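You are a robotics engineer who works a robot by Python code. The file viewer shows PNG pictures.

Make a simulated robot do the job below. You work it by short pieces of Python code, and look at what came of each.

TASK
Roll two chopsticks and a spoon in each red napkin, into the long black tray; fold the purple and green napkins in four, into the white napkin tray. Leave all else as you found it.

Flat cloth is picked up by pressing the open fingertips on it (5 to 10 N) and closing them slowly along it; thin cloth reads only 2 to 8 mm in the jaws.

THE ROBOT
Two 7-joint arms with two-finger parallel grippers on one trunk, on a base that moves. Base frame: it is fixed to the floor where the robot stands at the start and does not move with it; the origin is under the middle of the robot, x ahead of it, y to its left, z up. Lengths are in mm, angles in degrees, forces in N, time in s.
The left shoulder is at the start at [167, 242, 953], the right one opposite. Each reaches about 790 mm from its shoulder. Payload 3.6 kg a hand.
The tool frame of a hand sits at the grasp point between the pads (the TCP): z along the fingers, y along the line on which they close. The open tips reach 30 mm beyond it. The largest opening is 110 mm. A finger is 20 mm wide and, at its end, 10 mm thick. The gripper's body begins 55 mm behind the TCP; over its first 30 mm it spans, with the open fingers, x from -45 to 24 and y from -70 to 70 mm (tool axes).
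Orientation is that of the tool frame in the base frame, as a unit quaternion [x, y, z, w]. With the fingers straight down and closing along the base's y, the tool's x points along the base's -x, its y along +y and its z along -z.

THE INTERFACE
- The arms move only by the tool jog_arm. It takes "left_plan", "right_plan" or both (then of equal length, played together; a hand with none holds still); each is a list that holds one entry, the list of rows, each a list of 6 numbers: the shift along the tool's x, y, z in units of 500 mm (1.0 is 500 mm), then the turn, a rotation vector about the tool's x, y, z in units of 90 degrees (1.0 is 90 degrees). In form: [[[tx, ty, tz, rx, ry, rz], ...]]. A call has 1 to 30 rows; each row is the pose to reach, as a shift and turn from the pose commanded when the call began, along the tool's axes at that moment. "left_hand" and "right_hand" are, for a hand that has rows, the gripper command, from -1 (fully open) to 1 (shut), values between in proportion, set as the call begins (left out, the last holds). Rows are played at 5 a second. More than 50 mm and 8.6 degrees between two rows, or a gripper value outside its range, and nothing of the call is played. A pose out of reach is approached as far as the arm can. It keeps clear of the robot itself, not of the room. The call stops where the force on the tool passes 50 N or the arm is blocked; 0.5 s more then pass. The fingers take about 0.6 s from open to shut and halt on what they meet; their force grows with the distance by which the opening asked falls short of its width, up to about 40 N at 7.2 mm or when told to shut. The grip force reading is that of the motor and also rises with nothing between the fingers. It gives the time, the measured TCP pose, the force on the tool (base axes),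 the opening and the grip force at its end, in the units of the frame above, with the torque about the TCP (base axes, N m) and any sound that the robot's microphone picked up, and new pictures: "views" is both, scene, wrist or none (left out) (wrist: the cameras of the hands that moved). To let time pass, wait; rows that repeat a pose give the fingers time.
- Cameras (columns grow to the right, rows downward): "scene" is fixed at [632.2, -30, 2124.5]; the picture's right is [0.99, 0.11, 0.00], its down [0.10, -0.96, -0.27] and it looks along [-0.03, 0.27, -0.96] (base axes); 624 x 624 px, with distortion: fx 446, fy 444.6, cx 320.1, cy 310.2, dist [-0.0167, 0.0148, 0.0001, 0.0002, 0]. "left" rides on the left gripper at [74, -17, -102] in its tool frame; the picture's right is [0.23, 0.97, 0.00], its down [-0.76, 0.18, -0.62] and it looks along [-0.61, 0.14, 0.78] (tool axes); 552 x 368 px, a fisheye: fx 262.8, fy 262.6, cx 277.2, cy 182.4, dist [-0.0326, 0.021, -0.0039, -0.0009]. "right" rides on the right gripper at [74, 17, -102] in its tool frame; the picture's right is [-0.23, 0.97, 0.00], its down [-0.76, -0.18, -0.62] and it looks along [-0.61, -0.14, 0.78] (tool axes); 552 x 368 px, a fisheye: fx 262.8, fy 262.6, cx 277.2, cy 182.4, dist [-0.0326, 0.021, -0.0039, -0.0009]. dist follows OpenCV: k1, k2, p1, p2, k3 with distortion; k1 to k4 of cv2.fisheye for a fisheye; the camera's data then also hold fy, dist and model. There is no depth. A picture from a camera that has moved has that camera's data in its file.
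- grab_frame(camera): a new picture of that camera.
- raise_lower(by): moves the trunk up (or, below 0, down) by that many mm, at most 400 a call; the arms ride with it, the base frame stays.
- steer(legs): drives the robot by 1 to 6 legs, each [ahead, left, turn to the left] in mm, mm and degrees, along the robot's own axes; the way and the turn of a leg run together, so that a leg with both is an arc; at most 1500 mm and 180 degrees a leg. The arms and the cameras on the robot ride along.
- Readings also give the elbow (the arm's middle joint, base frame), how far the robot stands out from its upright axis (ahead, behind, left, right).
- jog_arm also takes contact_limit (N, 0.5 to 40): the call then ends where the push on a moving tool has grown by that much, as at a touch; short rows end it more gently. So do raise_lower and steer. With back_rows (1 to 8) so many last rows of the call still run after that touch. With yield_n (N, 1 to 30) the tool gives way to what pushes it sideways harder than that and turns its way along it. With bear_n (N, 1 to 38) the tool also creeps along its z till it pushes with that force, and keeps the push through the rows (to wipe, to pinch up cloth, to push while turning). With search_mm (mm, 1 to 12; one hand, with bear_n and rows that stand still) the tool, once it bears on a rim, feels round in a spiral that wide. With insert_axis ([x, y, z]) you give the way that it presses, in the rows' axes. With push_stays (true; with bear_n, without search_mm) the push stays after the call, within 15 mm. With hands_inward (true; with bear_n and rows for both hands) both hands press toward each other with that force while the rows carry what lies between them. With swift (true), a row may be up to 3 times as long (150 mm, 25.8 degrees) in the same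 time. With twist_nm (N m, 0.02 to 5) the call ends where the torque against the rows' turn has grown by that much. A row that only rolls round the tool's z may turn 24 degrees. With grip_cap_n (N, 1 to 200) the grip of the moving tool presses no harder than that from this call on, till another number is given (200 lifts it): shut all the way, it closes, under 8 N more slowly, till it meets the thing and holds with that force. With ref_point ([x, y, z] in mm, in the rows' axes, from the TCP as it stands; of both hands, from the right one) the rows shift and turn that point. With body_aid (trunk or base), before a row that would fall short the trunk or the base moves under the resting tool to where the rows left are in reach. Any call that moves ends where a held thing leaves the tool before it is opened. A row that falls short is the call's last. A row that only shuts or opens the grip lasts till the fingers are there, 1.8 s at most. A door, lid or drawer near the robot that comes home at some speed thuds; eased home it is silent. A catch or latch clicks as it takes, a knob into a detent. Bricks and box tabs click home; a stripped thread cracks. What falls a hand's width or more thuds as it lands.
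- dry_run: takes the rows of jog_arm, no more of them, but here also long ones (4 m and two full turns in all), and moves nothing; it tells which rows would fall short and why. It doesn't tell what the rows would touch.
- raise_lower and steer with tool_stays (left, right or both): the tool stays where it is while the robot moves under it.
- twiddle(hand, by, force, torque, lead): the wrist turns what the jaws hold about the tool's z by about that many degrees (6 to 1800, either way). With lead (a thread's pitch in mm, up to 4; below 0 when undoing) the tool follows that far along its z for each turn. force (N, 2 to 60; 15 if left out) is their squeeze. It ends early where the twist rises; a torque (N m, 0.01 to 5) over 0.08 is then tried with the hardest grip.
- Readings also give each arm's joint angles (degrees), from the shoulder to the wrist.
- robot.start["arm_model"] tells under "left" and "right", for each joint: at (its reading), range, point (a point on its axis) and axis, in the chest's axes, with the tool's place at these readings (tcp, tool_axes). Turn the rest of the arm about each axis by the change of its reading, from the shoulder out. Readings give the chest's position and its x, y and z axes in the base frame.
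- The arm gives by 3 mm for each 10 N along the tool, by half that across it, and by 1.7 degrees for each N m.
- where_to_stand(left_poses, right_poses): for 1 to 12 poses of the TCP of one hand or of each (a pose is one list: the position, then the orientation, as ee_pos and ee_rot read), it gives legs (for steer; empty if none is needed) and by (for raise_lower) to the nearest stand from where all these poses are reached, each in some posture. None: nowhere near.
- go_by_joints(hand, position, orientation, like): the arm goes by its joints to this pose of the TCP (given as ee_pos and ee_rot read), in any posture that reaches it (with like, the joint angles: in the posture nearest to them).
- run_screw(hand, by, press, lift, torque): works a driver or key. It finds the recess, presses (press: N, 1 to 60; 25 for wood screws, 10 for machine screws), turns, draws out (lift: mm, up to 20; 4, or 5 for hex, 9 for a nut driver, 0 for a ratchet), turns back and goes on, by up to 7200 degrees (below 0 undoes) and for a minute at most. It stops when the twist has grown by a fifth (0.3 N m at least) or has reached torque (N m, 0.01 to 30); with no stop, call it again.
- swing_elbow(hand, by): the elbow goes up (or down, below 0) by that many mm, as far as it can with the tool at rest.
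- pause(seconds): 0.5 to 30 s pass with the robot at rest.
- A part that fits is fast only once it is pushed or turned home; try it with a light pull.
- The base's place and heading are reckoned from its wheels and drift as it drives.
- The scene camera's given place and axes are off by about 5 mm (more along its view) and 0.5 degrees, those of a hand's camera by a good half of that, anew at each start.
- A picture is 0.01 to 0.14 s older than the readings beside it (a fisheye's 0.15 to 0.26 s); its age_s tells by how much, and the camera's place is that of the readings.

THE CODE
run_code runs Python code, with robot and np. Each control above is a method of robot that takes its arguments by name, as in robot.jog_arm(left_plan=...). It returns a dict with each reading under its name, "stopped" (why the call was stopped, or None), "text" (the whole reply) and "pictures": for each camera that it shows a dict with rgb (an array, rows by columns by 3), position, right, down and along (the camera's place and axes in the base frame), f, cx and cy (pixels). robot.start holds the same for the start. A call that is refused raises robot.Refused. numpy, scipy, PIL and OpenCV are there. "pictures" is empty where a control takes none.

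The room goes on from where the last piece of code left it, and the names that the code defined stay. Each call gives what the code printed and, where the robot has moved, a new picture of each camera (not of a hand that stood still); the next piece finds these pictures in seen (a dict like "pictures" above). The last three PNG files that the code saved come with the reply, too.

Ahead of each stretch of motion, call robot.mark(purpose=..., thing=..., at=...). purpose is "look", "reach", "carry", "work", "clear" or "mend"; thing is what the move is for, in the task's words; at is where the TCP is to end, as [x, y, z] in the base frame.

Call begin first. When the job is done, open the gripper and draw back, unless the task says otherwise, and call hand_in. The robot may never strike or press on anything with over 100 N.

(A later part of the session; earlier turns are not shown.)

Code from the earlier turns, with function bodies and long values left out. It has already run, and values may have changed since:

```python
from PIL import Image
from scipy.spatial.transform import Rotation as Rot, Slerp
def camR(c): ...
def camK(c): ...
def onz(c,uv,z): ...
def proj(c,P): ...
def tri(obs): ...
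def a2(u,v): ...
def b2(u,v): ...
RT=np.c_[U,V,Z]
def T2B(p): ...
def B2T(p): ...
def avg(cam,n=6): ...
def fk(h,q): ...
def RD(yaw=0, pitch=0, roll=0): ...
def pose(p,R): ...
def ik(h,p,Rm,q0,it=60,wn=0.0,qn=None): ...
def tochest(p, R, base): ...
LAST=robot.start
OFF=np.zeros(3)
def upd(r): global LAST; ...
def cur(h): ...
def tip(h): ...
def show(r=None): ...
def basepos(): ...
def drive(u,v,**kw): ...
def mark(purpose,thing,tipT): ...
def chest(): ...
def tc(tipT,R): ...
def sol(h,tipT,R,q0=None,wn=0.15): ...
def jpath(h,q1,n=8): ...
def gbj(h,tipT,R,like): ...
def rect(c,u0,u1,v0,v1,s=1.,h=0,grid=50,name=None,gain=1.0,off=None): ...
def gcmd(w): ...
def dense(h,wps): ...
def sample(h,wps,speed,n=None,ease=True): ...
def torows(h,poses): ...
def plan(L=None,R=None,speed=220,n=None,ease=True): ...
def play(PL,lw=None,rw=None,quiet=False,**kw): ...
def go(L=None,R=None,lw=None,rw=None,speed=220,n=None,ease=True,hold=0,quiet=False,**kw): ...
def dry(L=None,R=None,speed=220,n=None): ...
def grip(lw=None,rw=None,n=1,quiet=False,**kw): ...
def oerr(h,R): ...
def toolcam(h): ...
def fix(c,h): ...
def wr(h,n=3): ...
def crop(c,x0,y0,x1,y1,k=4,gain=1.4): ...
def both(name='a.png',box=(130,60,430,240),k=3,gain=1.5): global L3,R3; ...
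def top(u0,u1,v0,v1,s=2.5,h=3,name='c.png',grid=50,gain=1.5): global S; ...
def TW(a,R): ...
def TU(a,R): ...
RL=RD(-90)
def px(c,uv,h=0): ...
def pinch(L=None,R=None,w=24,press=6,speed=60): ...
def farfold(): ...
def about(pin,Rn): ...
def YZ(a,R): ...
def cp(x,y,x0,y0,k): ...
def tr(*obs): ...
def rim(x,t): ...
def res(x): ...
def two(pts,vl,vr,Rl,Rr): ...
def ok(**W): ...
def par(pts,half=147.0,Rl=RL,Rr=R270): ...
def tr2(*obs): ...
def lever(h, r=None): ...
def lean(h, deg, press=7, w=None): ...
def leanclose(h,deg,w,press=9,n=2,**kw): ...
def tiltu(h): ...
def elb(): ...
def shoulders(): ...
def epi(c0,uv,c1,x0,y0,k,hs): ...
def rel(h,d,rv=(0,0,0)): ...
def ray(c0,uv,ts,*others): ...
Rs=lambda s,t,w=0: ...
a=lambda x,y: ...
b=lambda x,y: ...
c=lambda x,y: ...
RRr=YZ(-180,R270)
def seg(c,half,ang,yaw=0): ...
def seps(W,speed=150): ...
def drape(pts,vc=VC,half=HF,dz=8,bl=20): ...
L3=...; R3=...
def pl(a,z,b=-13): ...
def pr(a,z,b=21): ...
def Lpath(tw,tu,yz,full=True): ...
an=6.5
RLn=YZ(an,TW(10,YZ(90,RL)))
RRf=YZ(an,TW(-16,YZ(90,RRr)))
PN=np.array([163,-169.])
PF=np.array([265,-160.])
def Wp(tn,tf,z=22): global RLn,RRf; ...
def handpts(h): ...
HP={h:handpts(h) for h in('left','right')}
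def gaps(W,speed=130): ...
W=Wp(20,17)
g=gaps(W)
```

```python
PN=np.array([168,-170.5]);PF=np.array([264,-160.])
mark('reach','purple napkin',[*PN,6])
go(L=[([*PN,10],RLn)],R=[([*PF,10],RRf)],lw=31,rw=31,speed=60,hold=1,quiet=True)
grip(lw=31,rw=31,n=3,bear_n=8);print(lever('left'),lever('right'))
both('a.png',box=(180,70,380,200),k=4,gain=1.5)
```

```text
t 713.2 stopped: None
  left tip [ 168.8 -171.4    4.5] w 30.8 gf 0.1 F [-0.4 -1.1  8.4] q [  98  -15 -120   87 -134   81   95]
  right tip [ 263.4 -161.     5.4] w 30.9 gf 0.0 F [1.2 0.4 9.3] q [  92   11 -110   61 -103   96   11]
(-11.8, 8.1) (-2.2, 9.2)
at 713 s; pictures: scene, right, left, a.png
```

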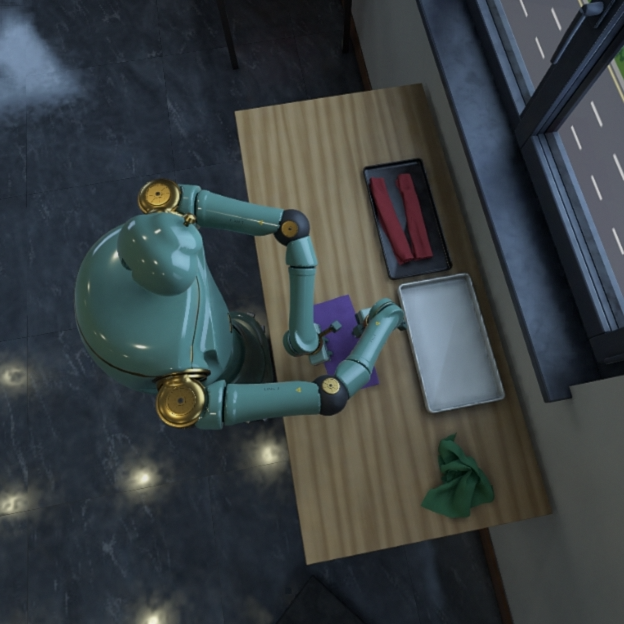

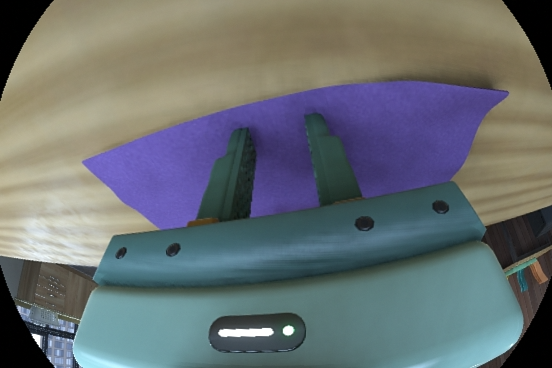

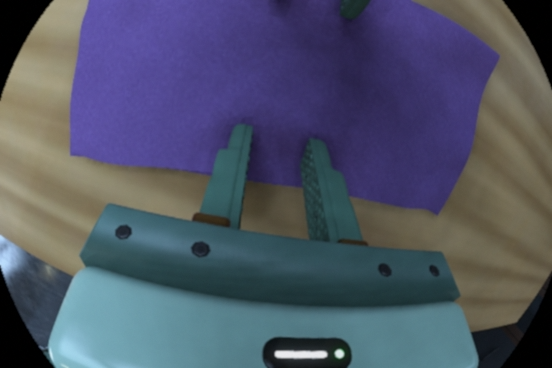

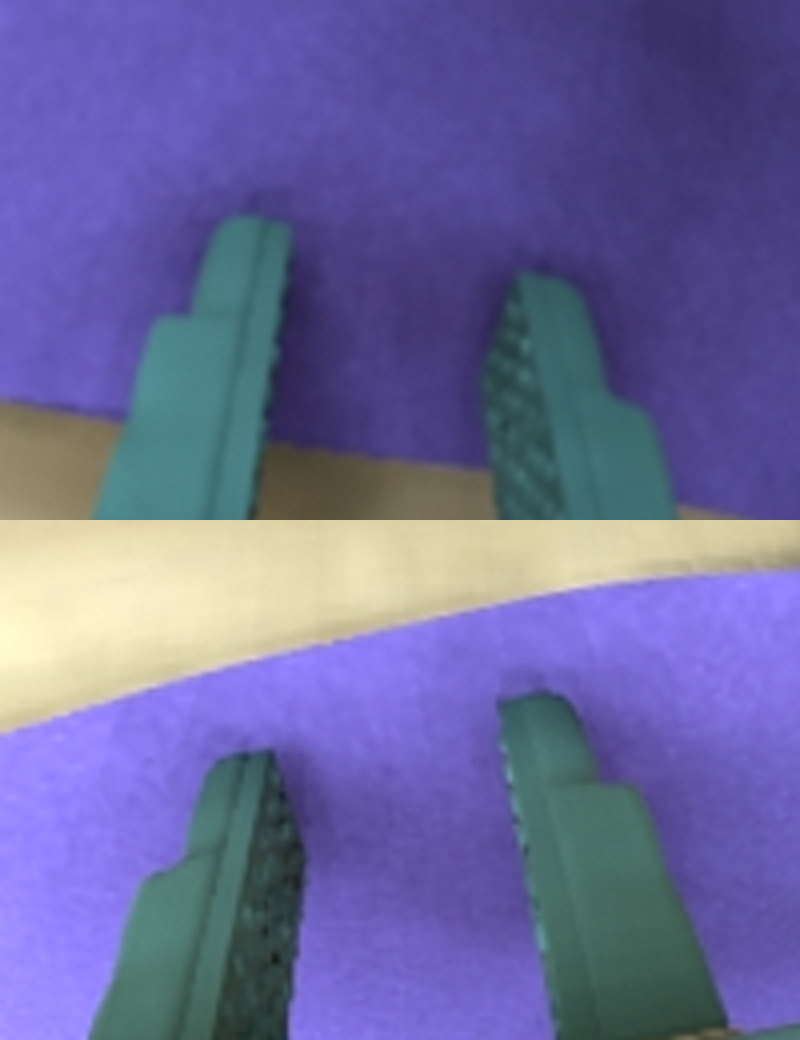

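```python
grip(lw=0,rw=0,n=3,bear_n=8,grip_cap_n=7.5)
both('a.png',box=(180,70,380,210),k=4,gain=1.6)
Image.fromarray(np.vstack([rect(L3,100,330,-340,10,2.4,h=3,grid=50,gain=1.4),rect(R3,100,330,-340,10,2.4,h=3,grid=50,gain=1.4)])).save('b.png')
```

```text
t 716.1 stopped: None
  left tip [ 168.8 -170.7    5.3] w 0.0 gf 8.0 F [-0.9 -1.1  9.2] q [  98  -15 -120   87 -134   82   94]
  right tip [ 263.  -161.1    5.3] w 0.0 gf 30.9 F [0.8 0.8 7.6] q [  92   12 -110   61 -103   96   11]
at 716 s; pictures: scene, right, left, a.png, b.png
```

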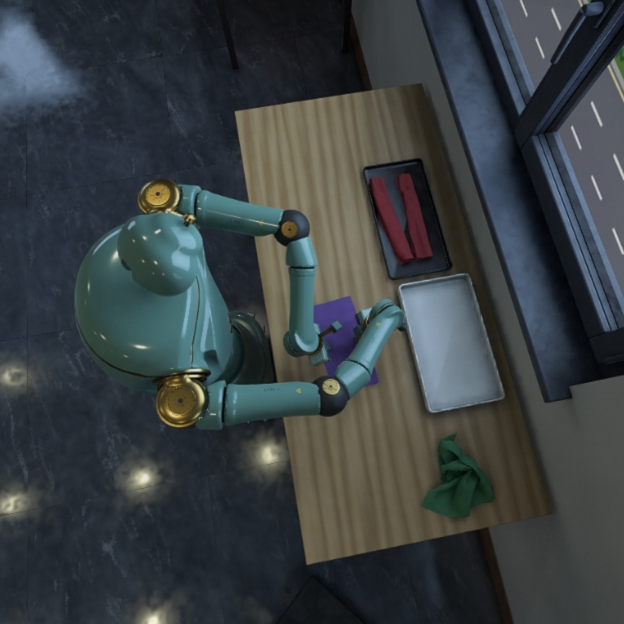

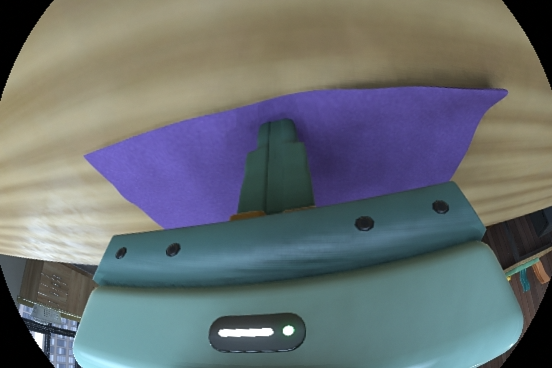

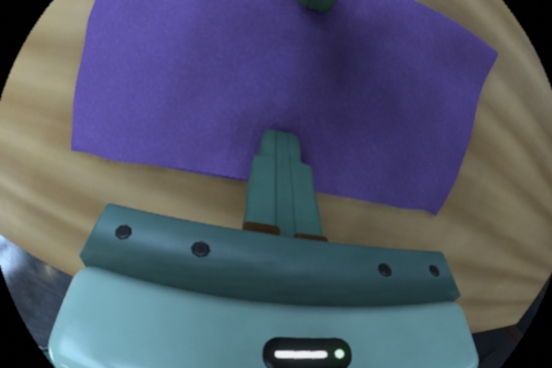

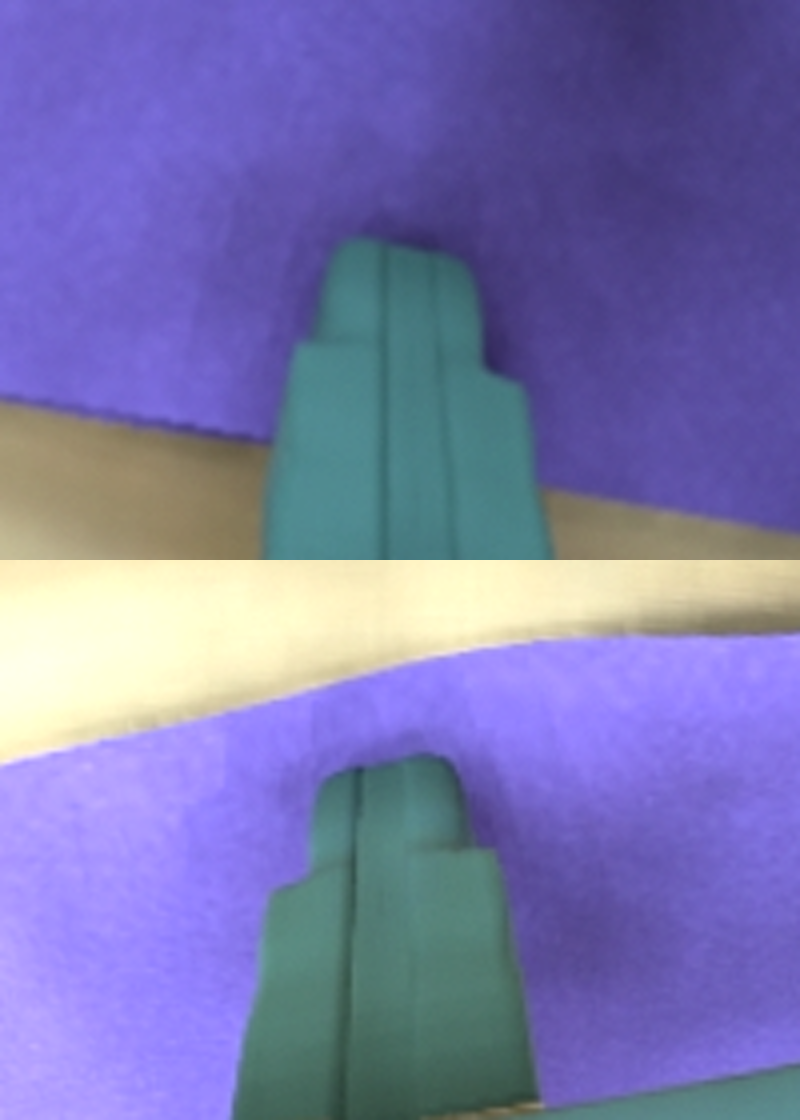

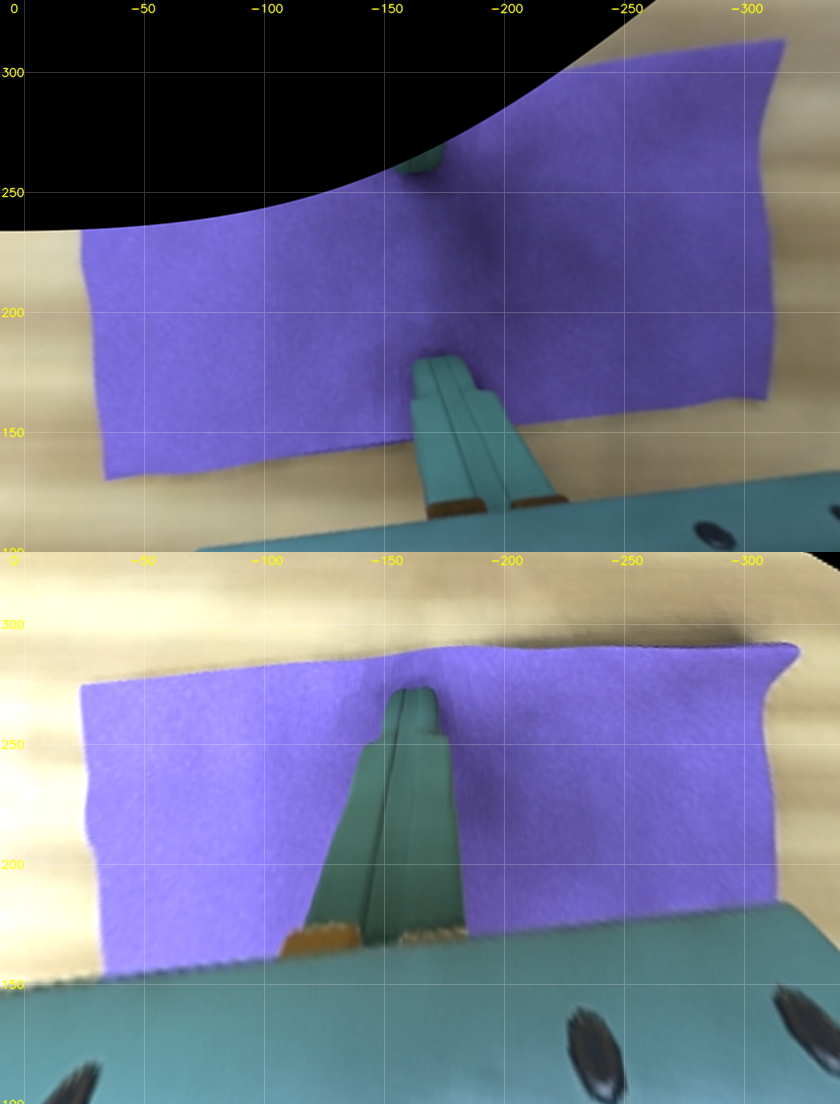

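```python
mark('mend','purple napkin',[*PN,6])
PN=np.array([169,-171.]);PF=np.array([262,-163.])
go(L=[([*PN,20],RLn)],R=[([*PF,20],RRf)],speed=80,quiet=True)
go(L=[([*PN,21],RLn),([*PN,10],RLn)],R=[([*PF,21],RRf),([*PF,10],RRf)],lw=68,rw=68,n=4,hold=1,quiet=True)
grip(lw=68,rw=68,n=3,bear_n=8);print(lever('left'),lever('right'))
both('a.png',box=(60,0,500,240),k=2,gain=1.5)
```

```text
t 719.1 stopped: None
  left tip [ 170.4 -171.5    4.9] w 68.1 gf 0.2 F [0.6 1.  6.8] q [  98  -15 -119   86 -134   81   93]
  right tip [ 261.1 -165.4    3.8] w 68.3 gf 0.0 F [0.2 1.4 5.7] q [  92   12 -110   62 -103   96   12]
(10.6, 6.2) (1.9, 5.6)
at 719 s; pictures: scene, right, left, a.png
```

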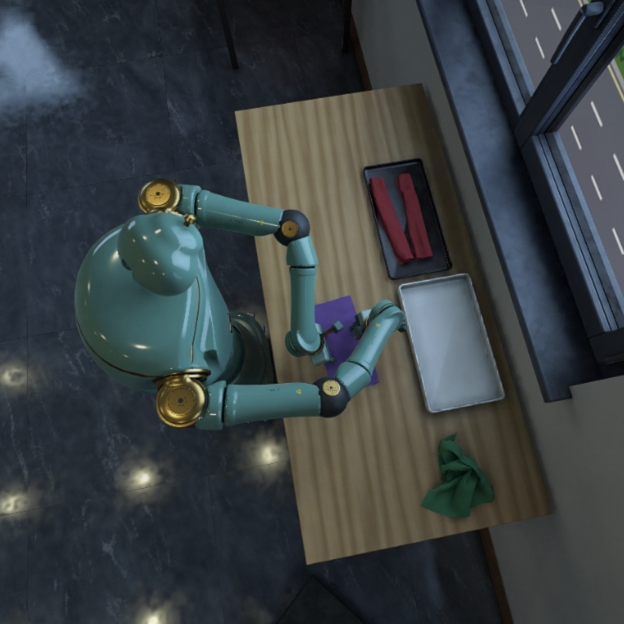

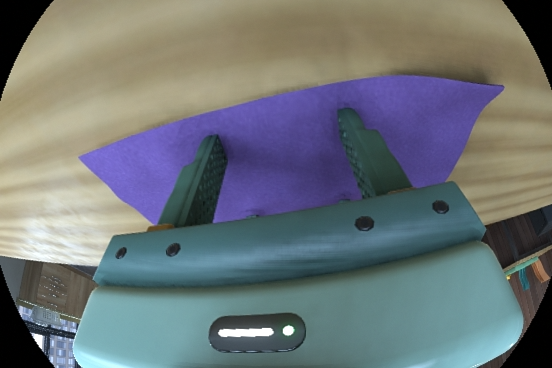

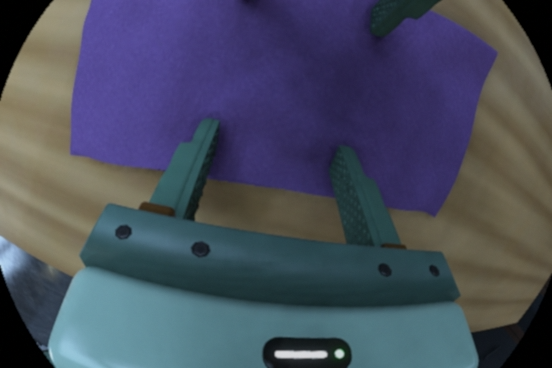

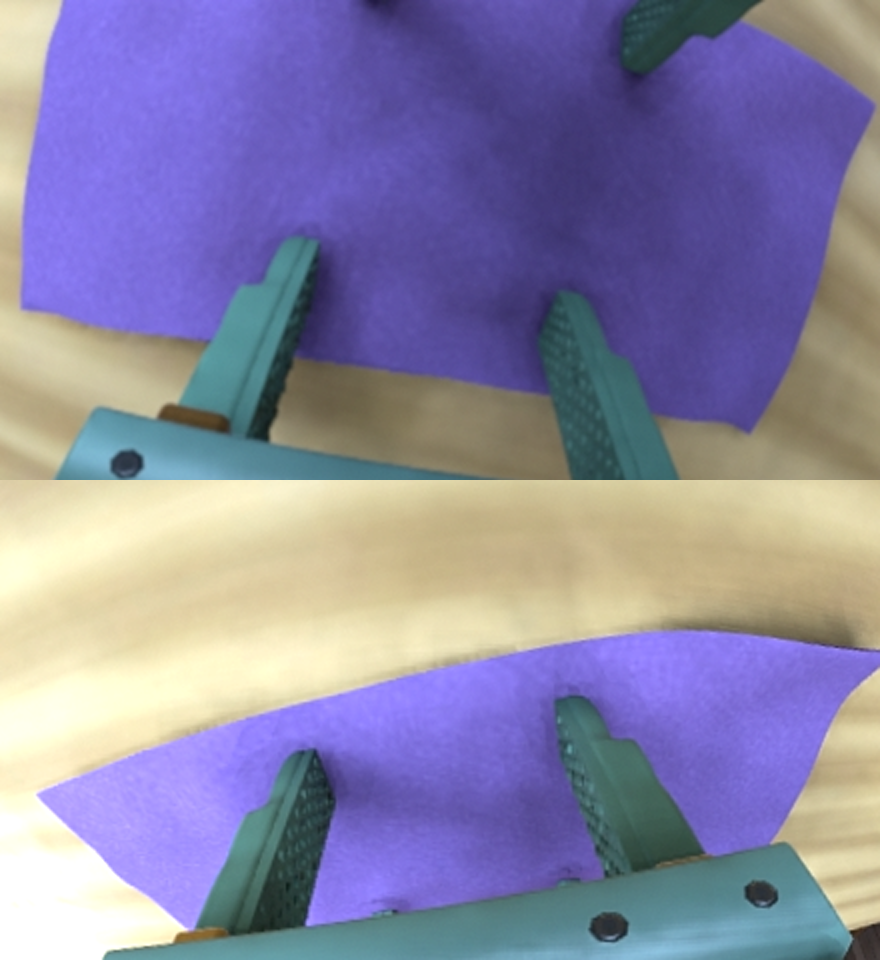

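```python
mark('reach','purple napkin',[*PN,5])
grip(lw=46,rw=46,n=2,bear_n=7,grip_cap_n=7.5);print(lever('left'),lever('right'))
both('a.png',box=(130,40,430,230),k=3,gain=1.6)
Image.fromarray(np.vstack([rect(L3,100,330,-340,10,2.4,h=3,grid=50,gain=1.4),rect(R3,100,330,-340,10,2.4,h=3,grid=50,gain=1.4)])).save('b.png')
```

```text
t 721.9 stopped: None
  left tip [ 170.5 -171.4    4.8] w 46.2 gf 0.5 F [-0.  -0.5  7.7] q [  98  -15 -119   86 -134   81   93]
  right tip [ 261.1 -165.7    4. ] w 45.4 gf 0.0 F [ 1.3 -0.2  7.2] q [  92   12 -110   62 -103   95   12]
(-0.5, 7.3) (-3.4, 7.3)
at 722 s; pictures: scene, right, left, a.png, b.png
```

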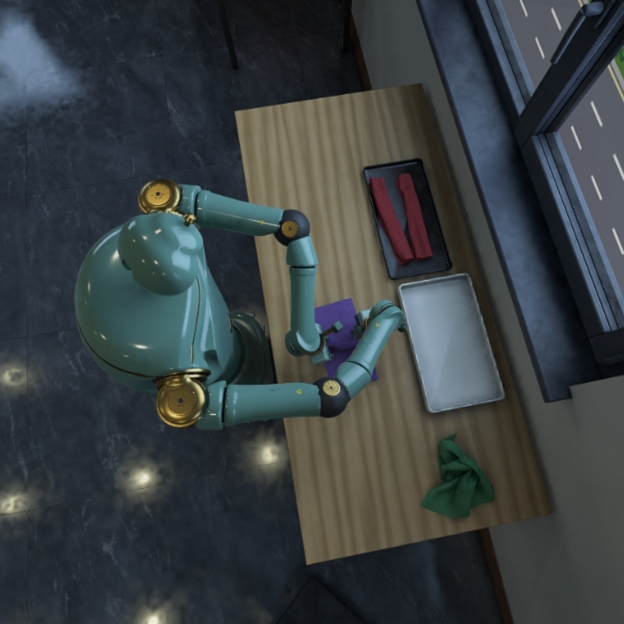

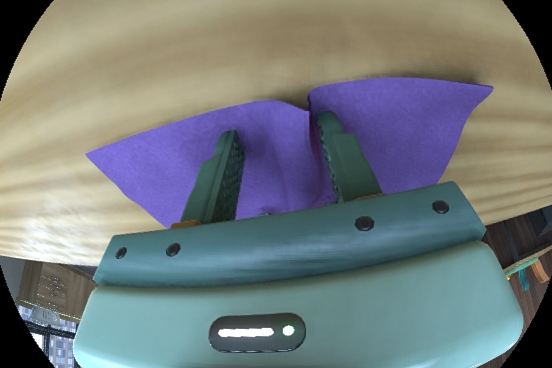

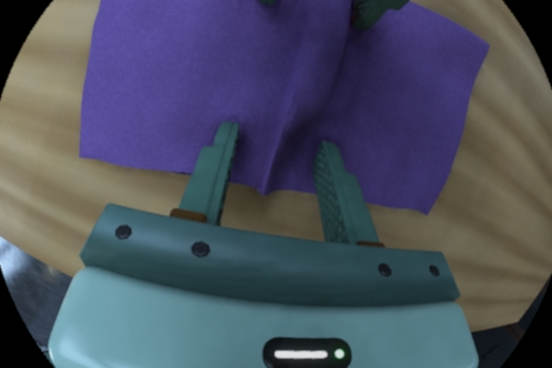

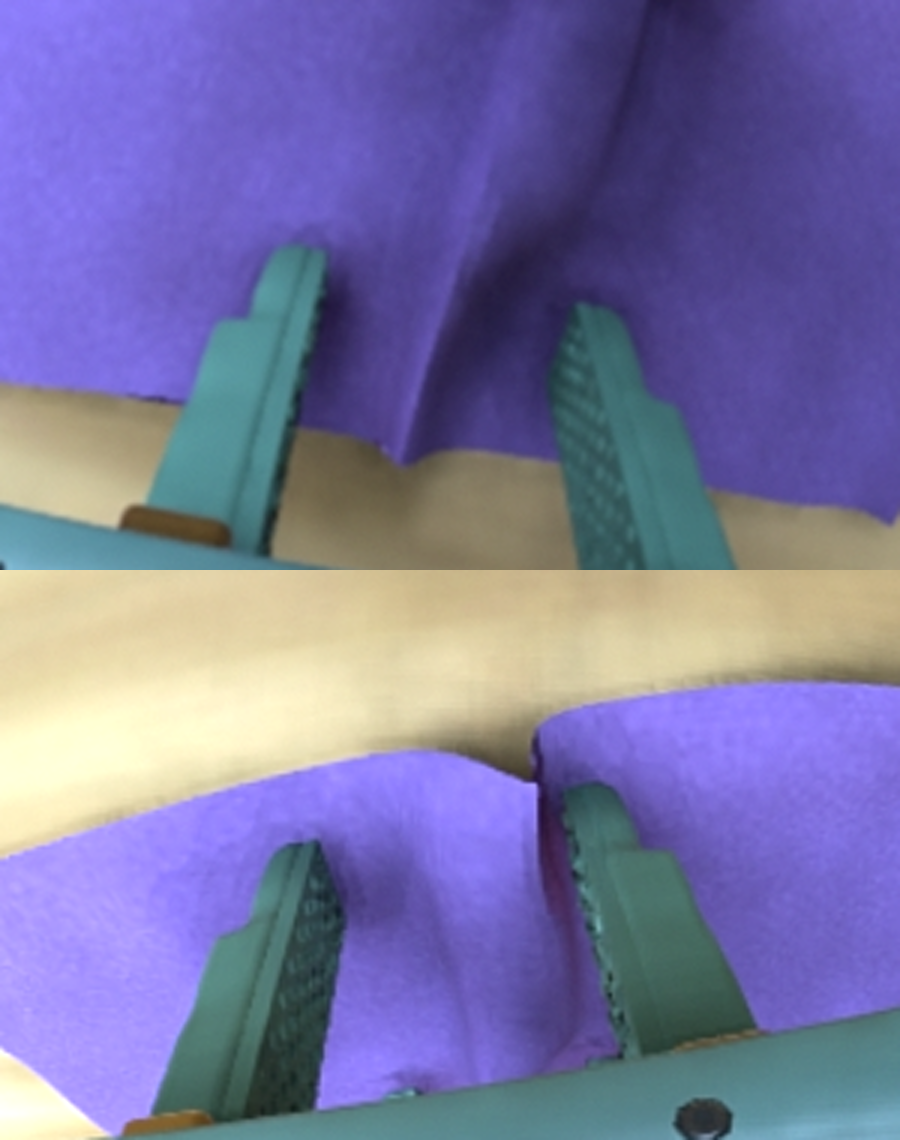

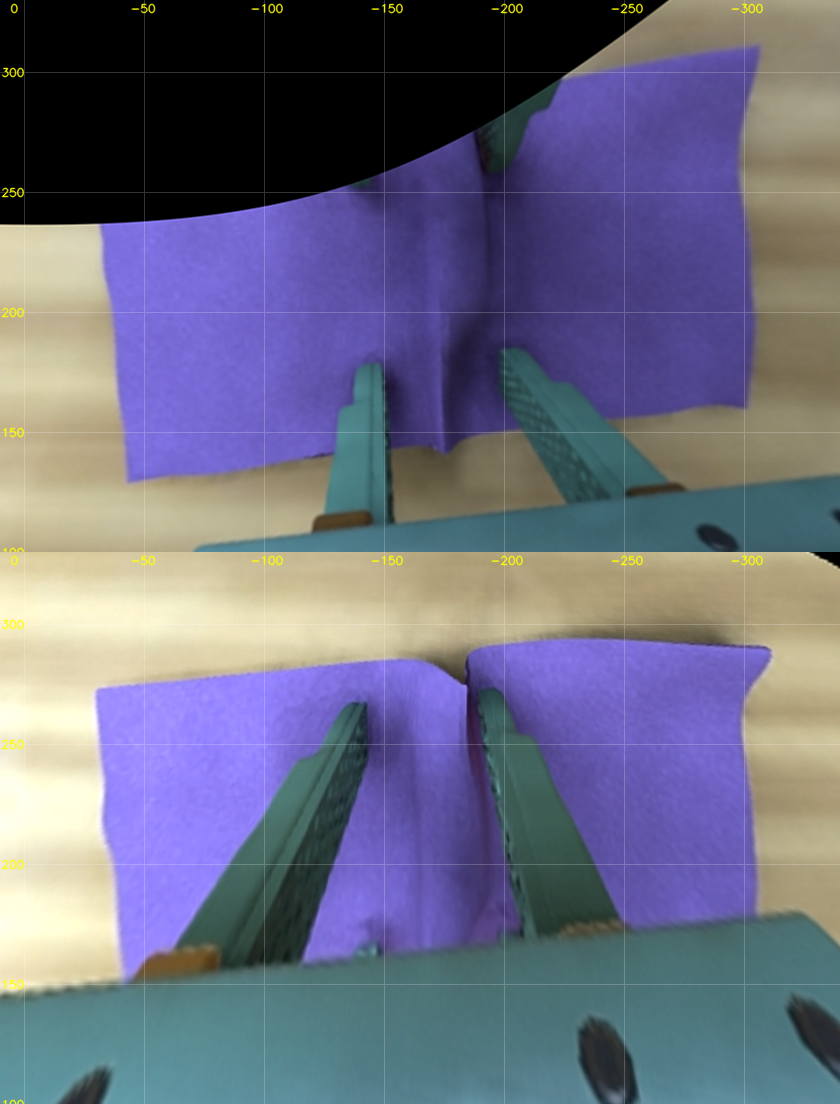

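```python
grip(lw=0,rw=0,n=3,bear_n=7,grip_cap_n=7.5)
both('a.png',box=(130,40,430,230),k=3,gain=1.6)
Image.fromarray(np.vstack([rect(L3,100,330,-340,10,2.4,h=3,grid=50,gain=1.4),rect(R3,100,330,-340,10,2.4,h=3,grid=50,gain=1.4)])).save('b.png')
```

```text
t 725.9 stopped: None
  left tip [ 171.8 -170.2    4.9] w 4.8 gf 10.5 F [0.7 0.5 8.8] q [  98  -15 -120   86 -134   81   93]
  right tip [ 260.9 -165.8    4. ] w 14.8 gf 7.2 F [-0.6 -1.6  6.7] q [  92   12 -110   62 -103   95   12]
at 726 s; pictures: scene, right, left, a.png, b.png
```

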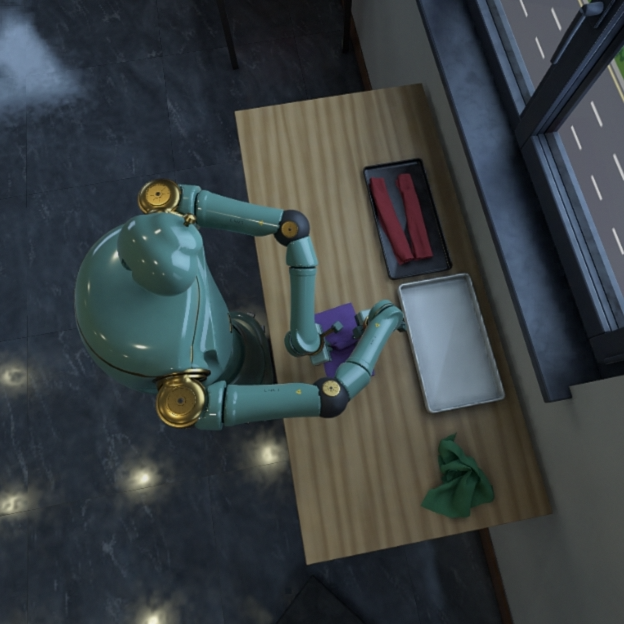

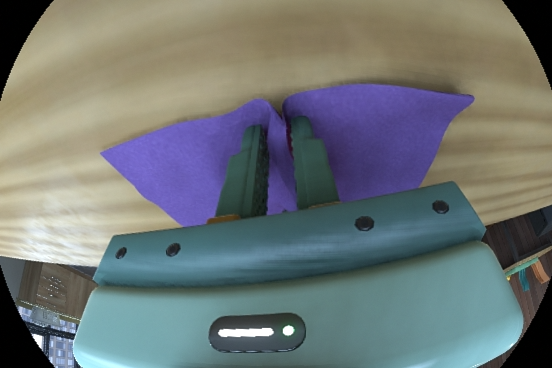

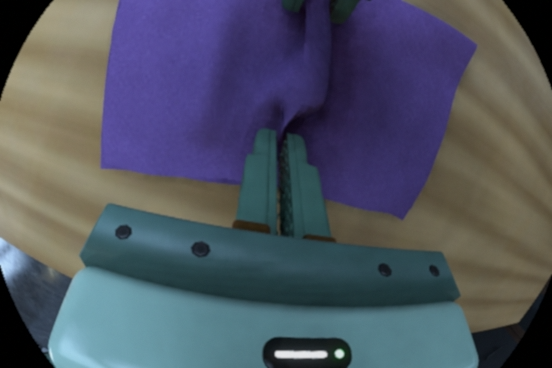

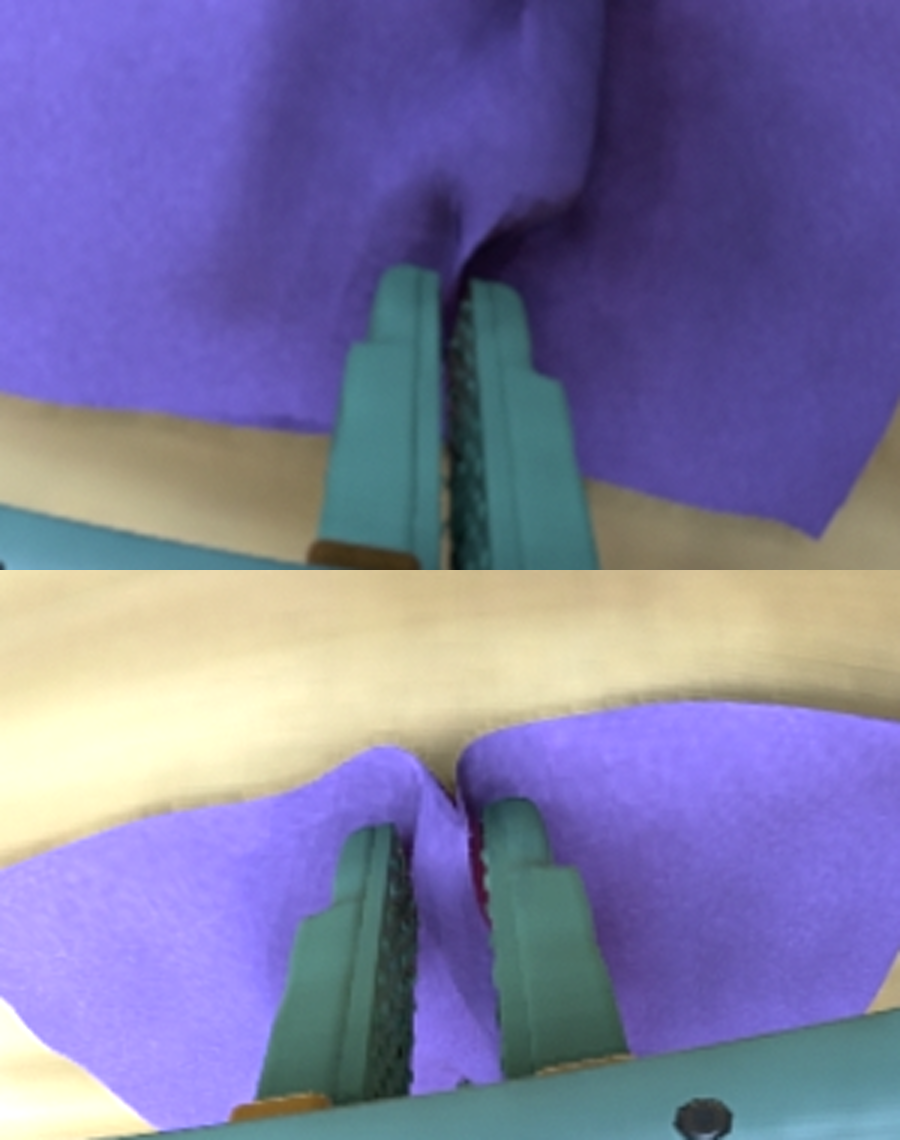

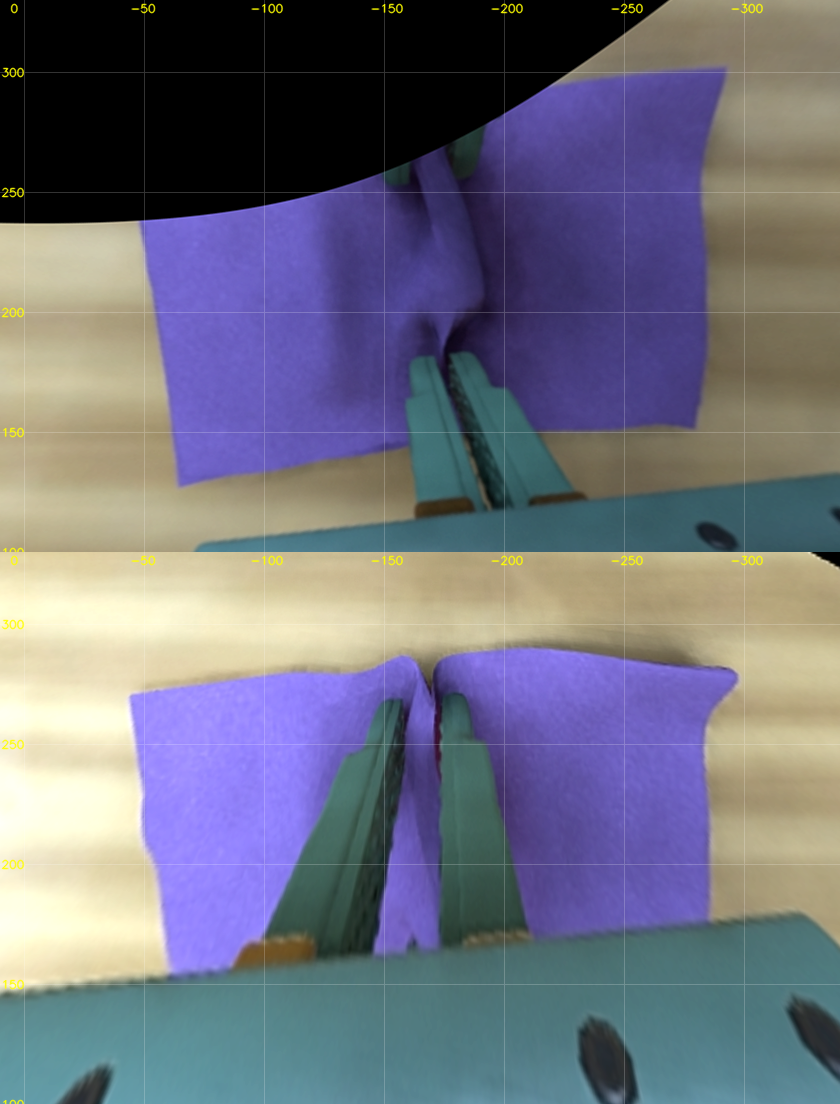

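```python
mark('carry','purple napkin',tip('left')+[0,0,140])
pL=tip('left');pR=tip('right')
W=dict(L=[(pL+[0,0,140],RLn)],R=[(pR+[0,0,141],RRf)])
if ok(**W):
    go(**W,speed=80,hold=1);print(elb())
    both('a.png',box=(130,0,430,230),k=3,gain=1.6)
    top(60,360,-380,60,2.4,h=2,name='c.png',grid=50,gain=1.4)
```

```text
5 every row is in reach
t 728.4 stopped: None
  left tip [ 172.4 -171.2  140.8] w 4.2 gf 9.6 F [ 0.6 -0.8  0.9] q [ 114  -11 -107   94 -123   91   86]
  right tip [ 261.1 -165.3  144.6] w 14.8 gf 5.6 F [-0.2 -0.1  0.3] q [ 108   16 -109   72  -99  109   10]
[array([119.,  93., 439.]), array([ 131., -362.,  411.])]
at 729 s; pictures: scene, right, left, a.png, c.png
```

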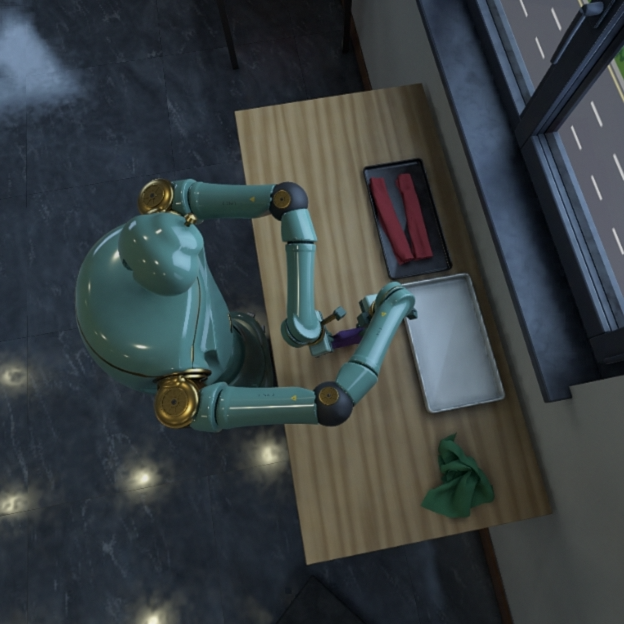

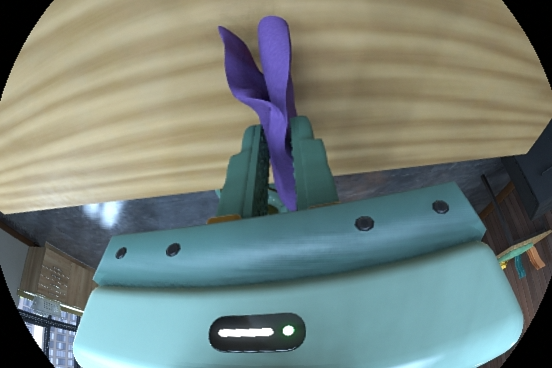

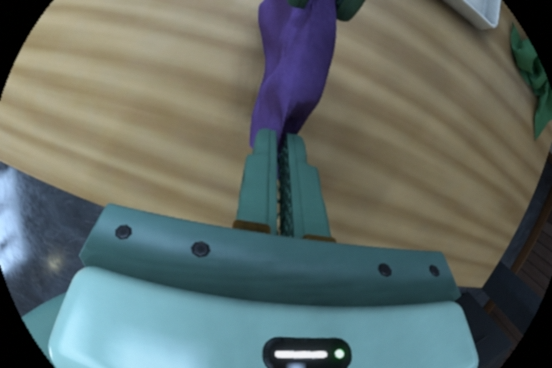

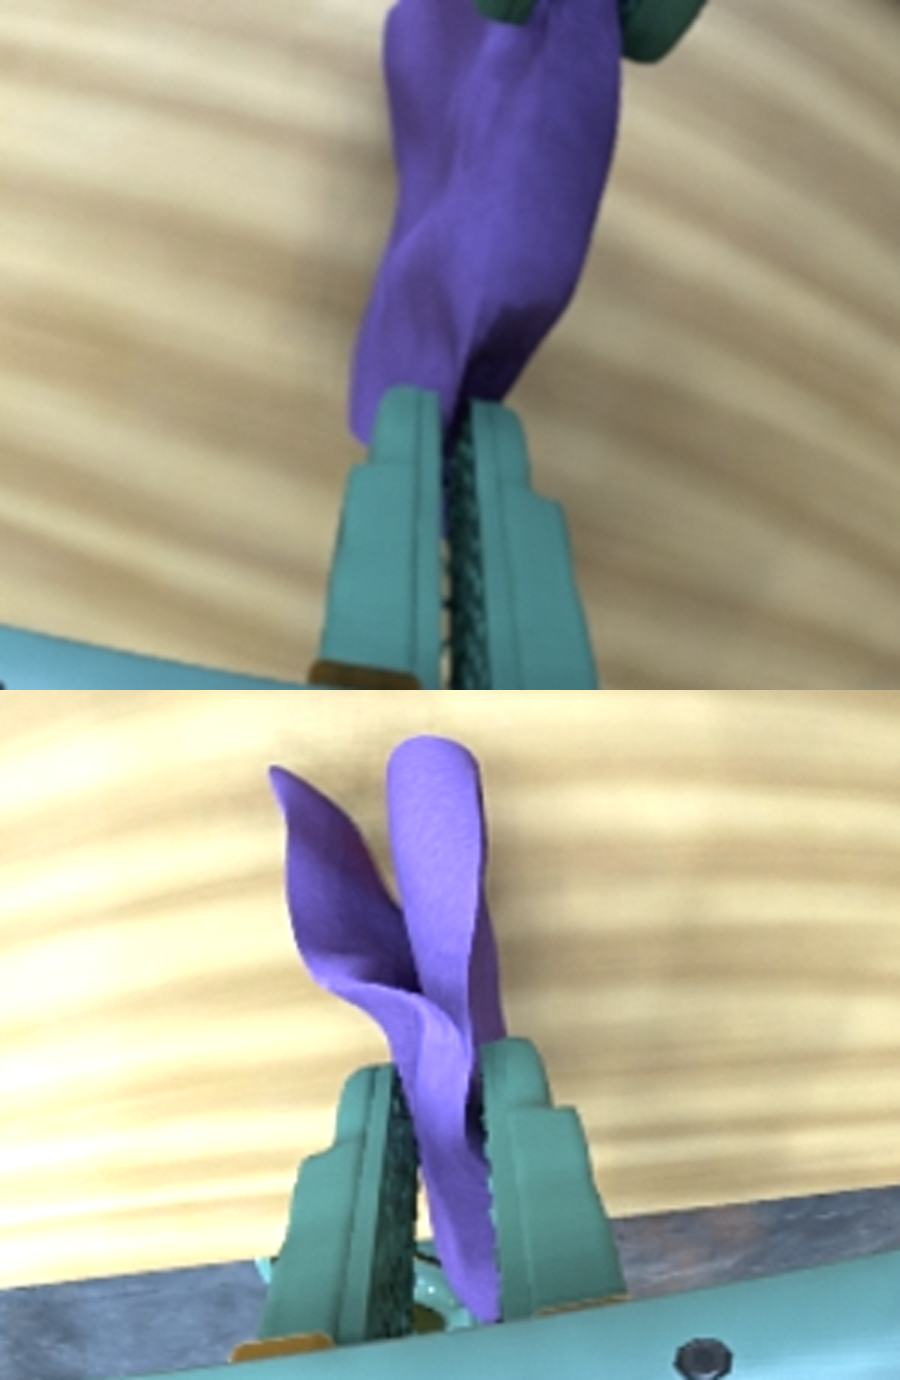

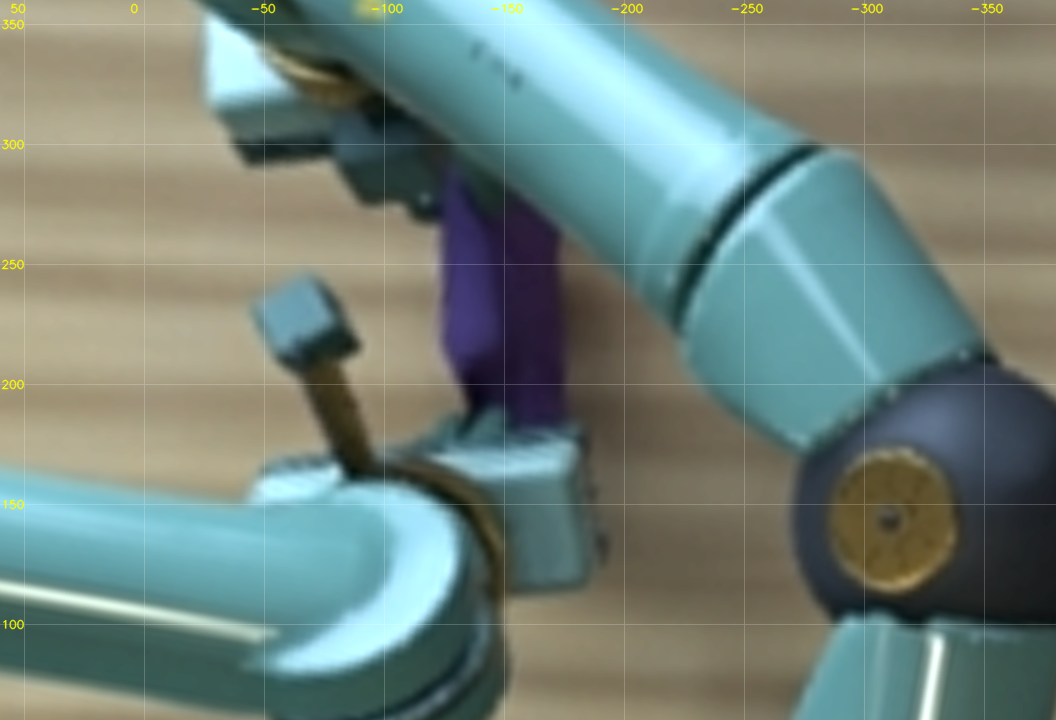

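```python
def pair0():
    global PC0,PL0,PR0,QL0,QR0,AZ0
    pl_,pr_=tip('left'),tip('right');PC0=(pl_+pr_)/2;d=(pr_-pl_);AZ0=np.degrees(np.arctan2(d[1],d[0]))
    PL0=np.linalg.norm(d[:2])/2;QL0=cur('left')[1];QR0=cur('right')[1];print(PC0,PL0,AZ0)
def pair(pts,extra=0):
    L=[];R=[]
    for c,az,tw in pts:
        d=np.array([np.cos(np.radians(az)),np.sin(np.radians(az)),0])*(PL0+extra)
        Rt=Rot.from_rotvec(RT@(d/np.linalg.norm(d))*np.radians(tw))*Rot.from_euler('z',az-AZ0,degrees=True)
        L.append((np.array(c)-d,Rt*QL0));R.append((np.array(c)+d,Rt*QR0))
    return dict(L=L,R=R)
pair0()
W=pair([((245,-160,152),-25,0),((290,-148,160),-55,8),((340,-136,165),-78,18),((385,-129,165),-90,28)],extra=1)
print(RT.T@W['L'][-1][1].apply([0,0,1]),seps(W),gaps(W))
mark('carry','purple napkin',W['L'][-1][0])
if ok(**W) and min(gaps(W))>22:
    go(**W,speed=110,hold=1);print(elb())
    both('a.png',box=(130,0,430,230),k=3,gain=1.6)
```

```text
[ 216.7 -168.3  142.7] 44.44888940694345 3.815149062106868
[ 0.5 -0.3 -0.8] [89, 89, 90, 91, 91, 91, 91, 91, 91, 91, 91, 91, 91, 91] [25, 26, 27, 27, 28, 28, 28, 28, 28, 28, 28, 28, 28, 28]
14 every row is in reach
t 732.9 stopped: None
  left tip [383.3 -82.1 165. ] w 4.1 gf 8.7 F [-0.2 -0.6  0.6] q [ 111   13 -112   81 -111   50  -30]
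  right tip [ 386.1 -175.   163.1] w 3.4 gf 7.0 F [0.4 0.6 0.6] q [  97   35  -91   89 -124   68  123]
[array([130., 223., 423.]), array([  98., -459.,  362.])]
at 733 s; pictures: scene, right, left, a.png
```

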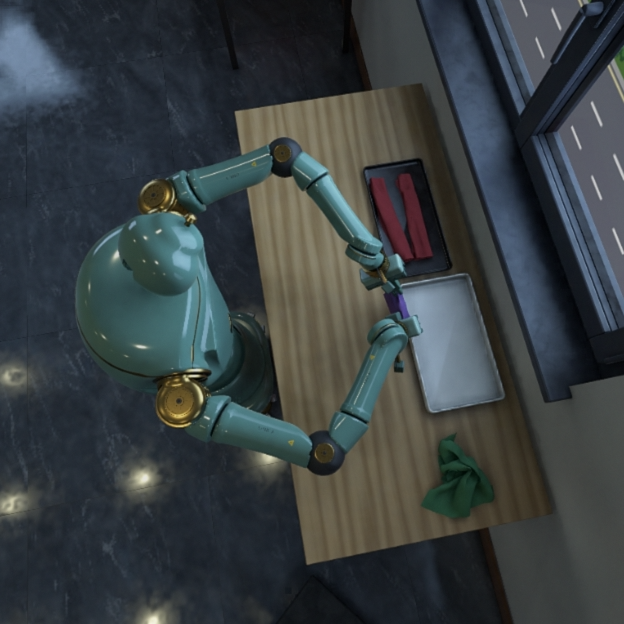

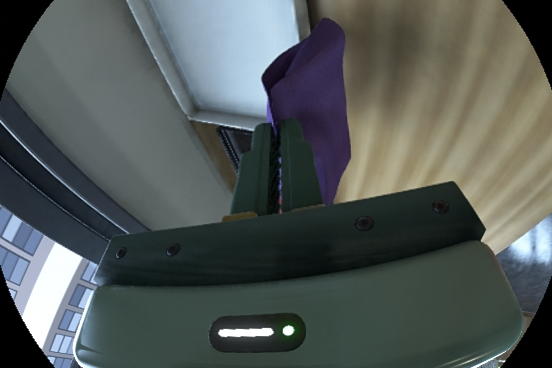

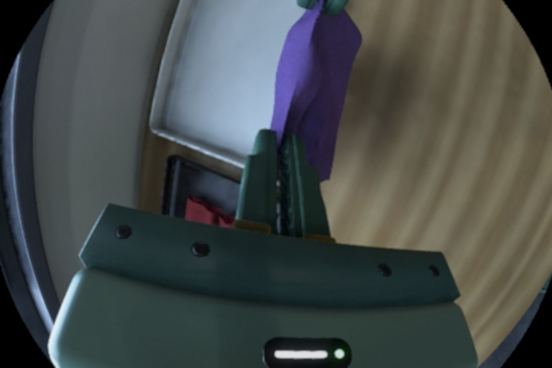

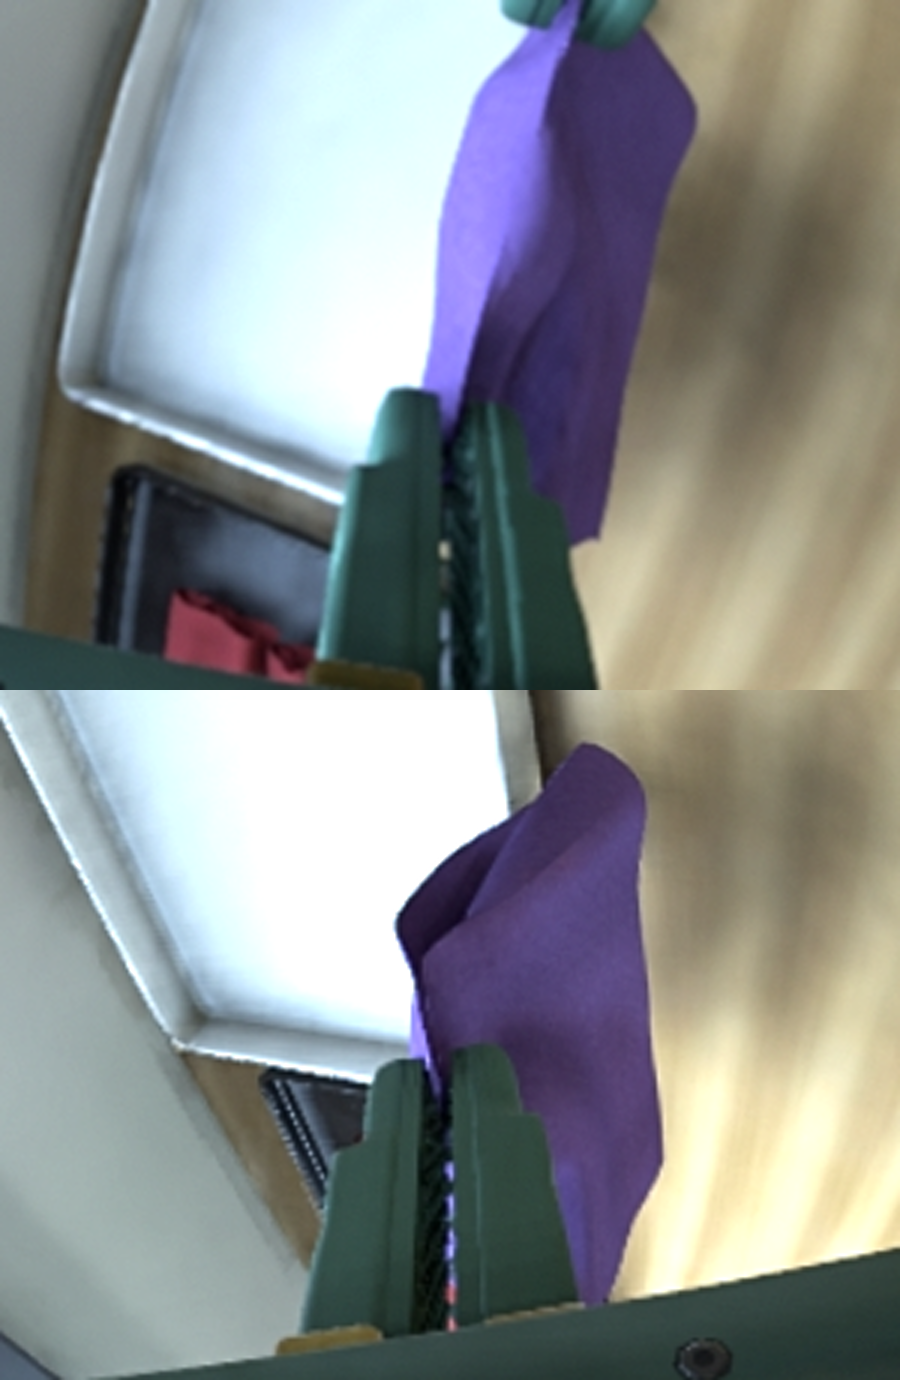

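```python
mark('carry','purple napkin',tip('left'))
r=upd(robot.raise_lower(by=-200,tool_stays='both'));show(r);print(elb(),B2T(LAST['chest position'])+OFF)
pair0()
L3=wr('left',4);R3=wr('right',4);S=avg('scene',8)
print('hem R',tr2((R3,cp(585,745-690,130,0,3)),(L3,cp(697,115,130,0,3))))
print('tray floor corner',tr2((L3,cp(103,362,130,0,3)),(R3,cp(203,1018-690,130,0,3))))
Image.fromarray(np.vstack([crop(L3,130,0,430,230,k=3,gain=1.3),crop(R3,130,0,430,230,k=3,gain=1.1)])).save('a.png')
```

```text
t 736.8 stopped: None
  left tip [383.5 -82.3 165.4] w 4.1 gf 8.7 F [ 0.  -0.6  0.1] q [ 148   20 -101   94 -101   72  -35]
  right tip [ 385.9 -176.2  162.2] w 3.4 gf 7.0 F [0.1 1.2 0.5] q [ 133   40  -81  102 -116   95  120]
[array([160., 257., 336.]), array([ 159., -483.,  257.])] [-107.8  -64.2  181.1]
[ 384.7 -129.3  163.8] 46.94501213767232 -88.54289061832193
hem R (array([ 382.7, -202.2,   44.3]), [7.2, 7.2])
tray floor corner (array([620.7, -44.5,  28. ]), [2.2, 2.2])
at 737 s; pictures: scene, a.png
```

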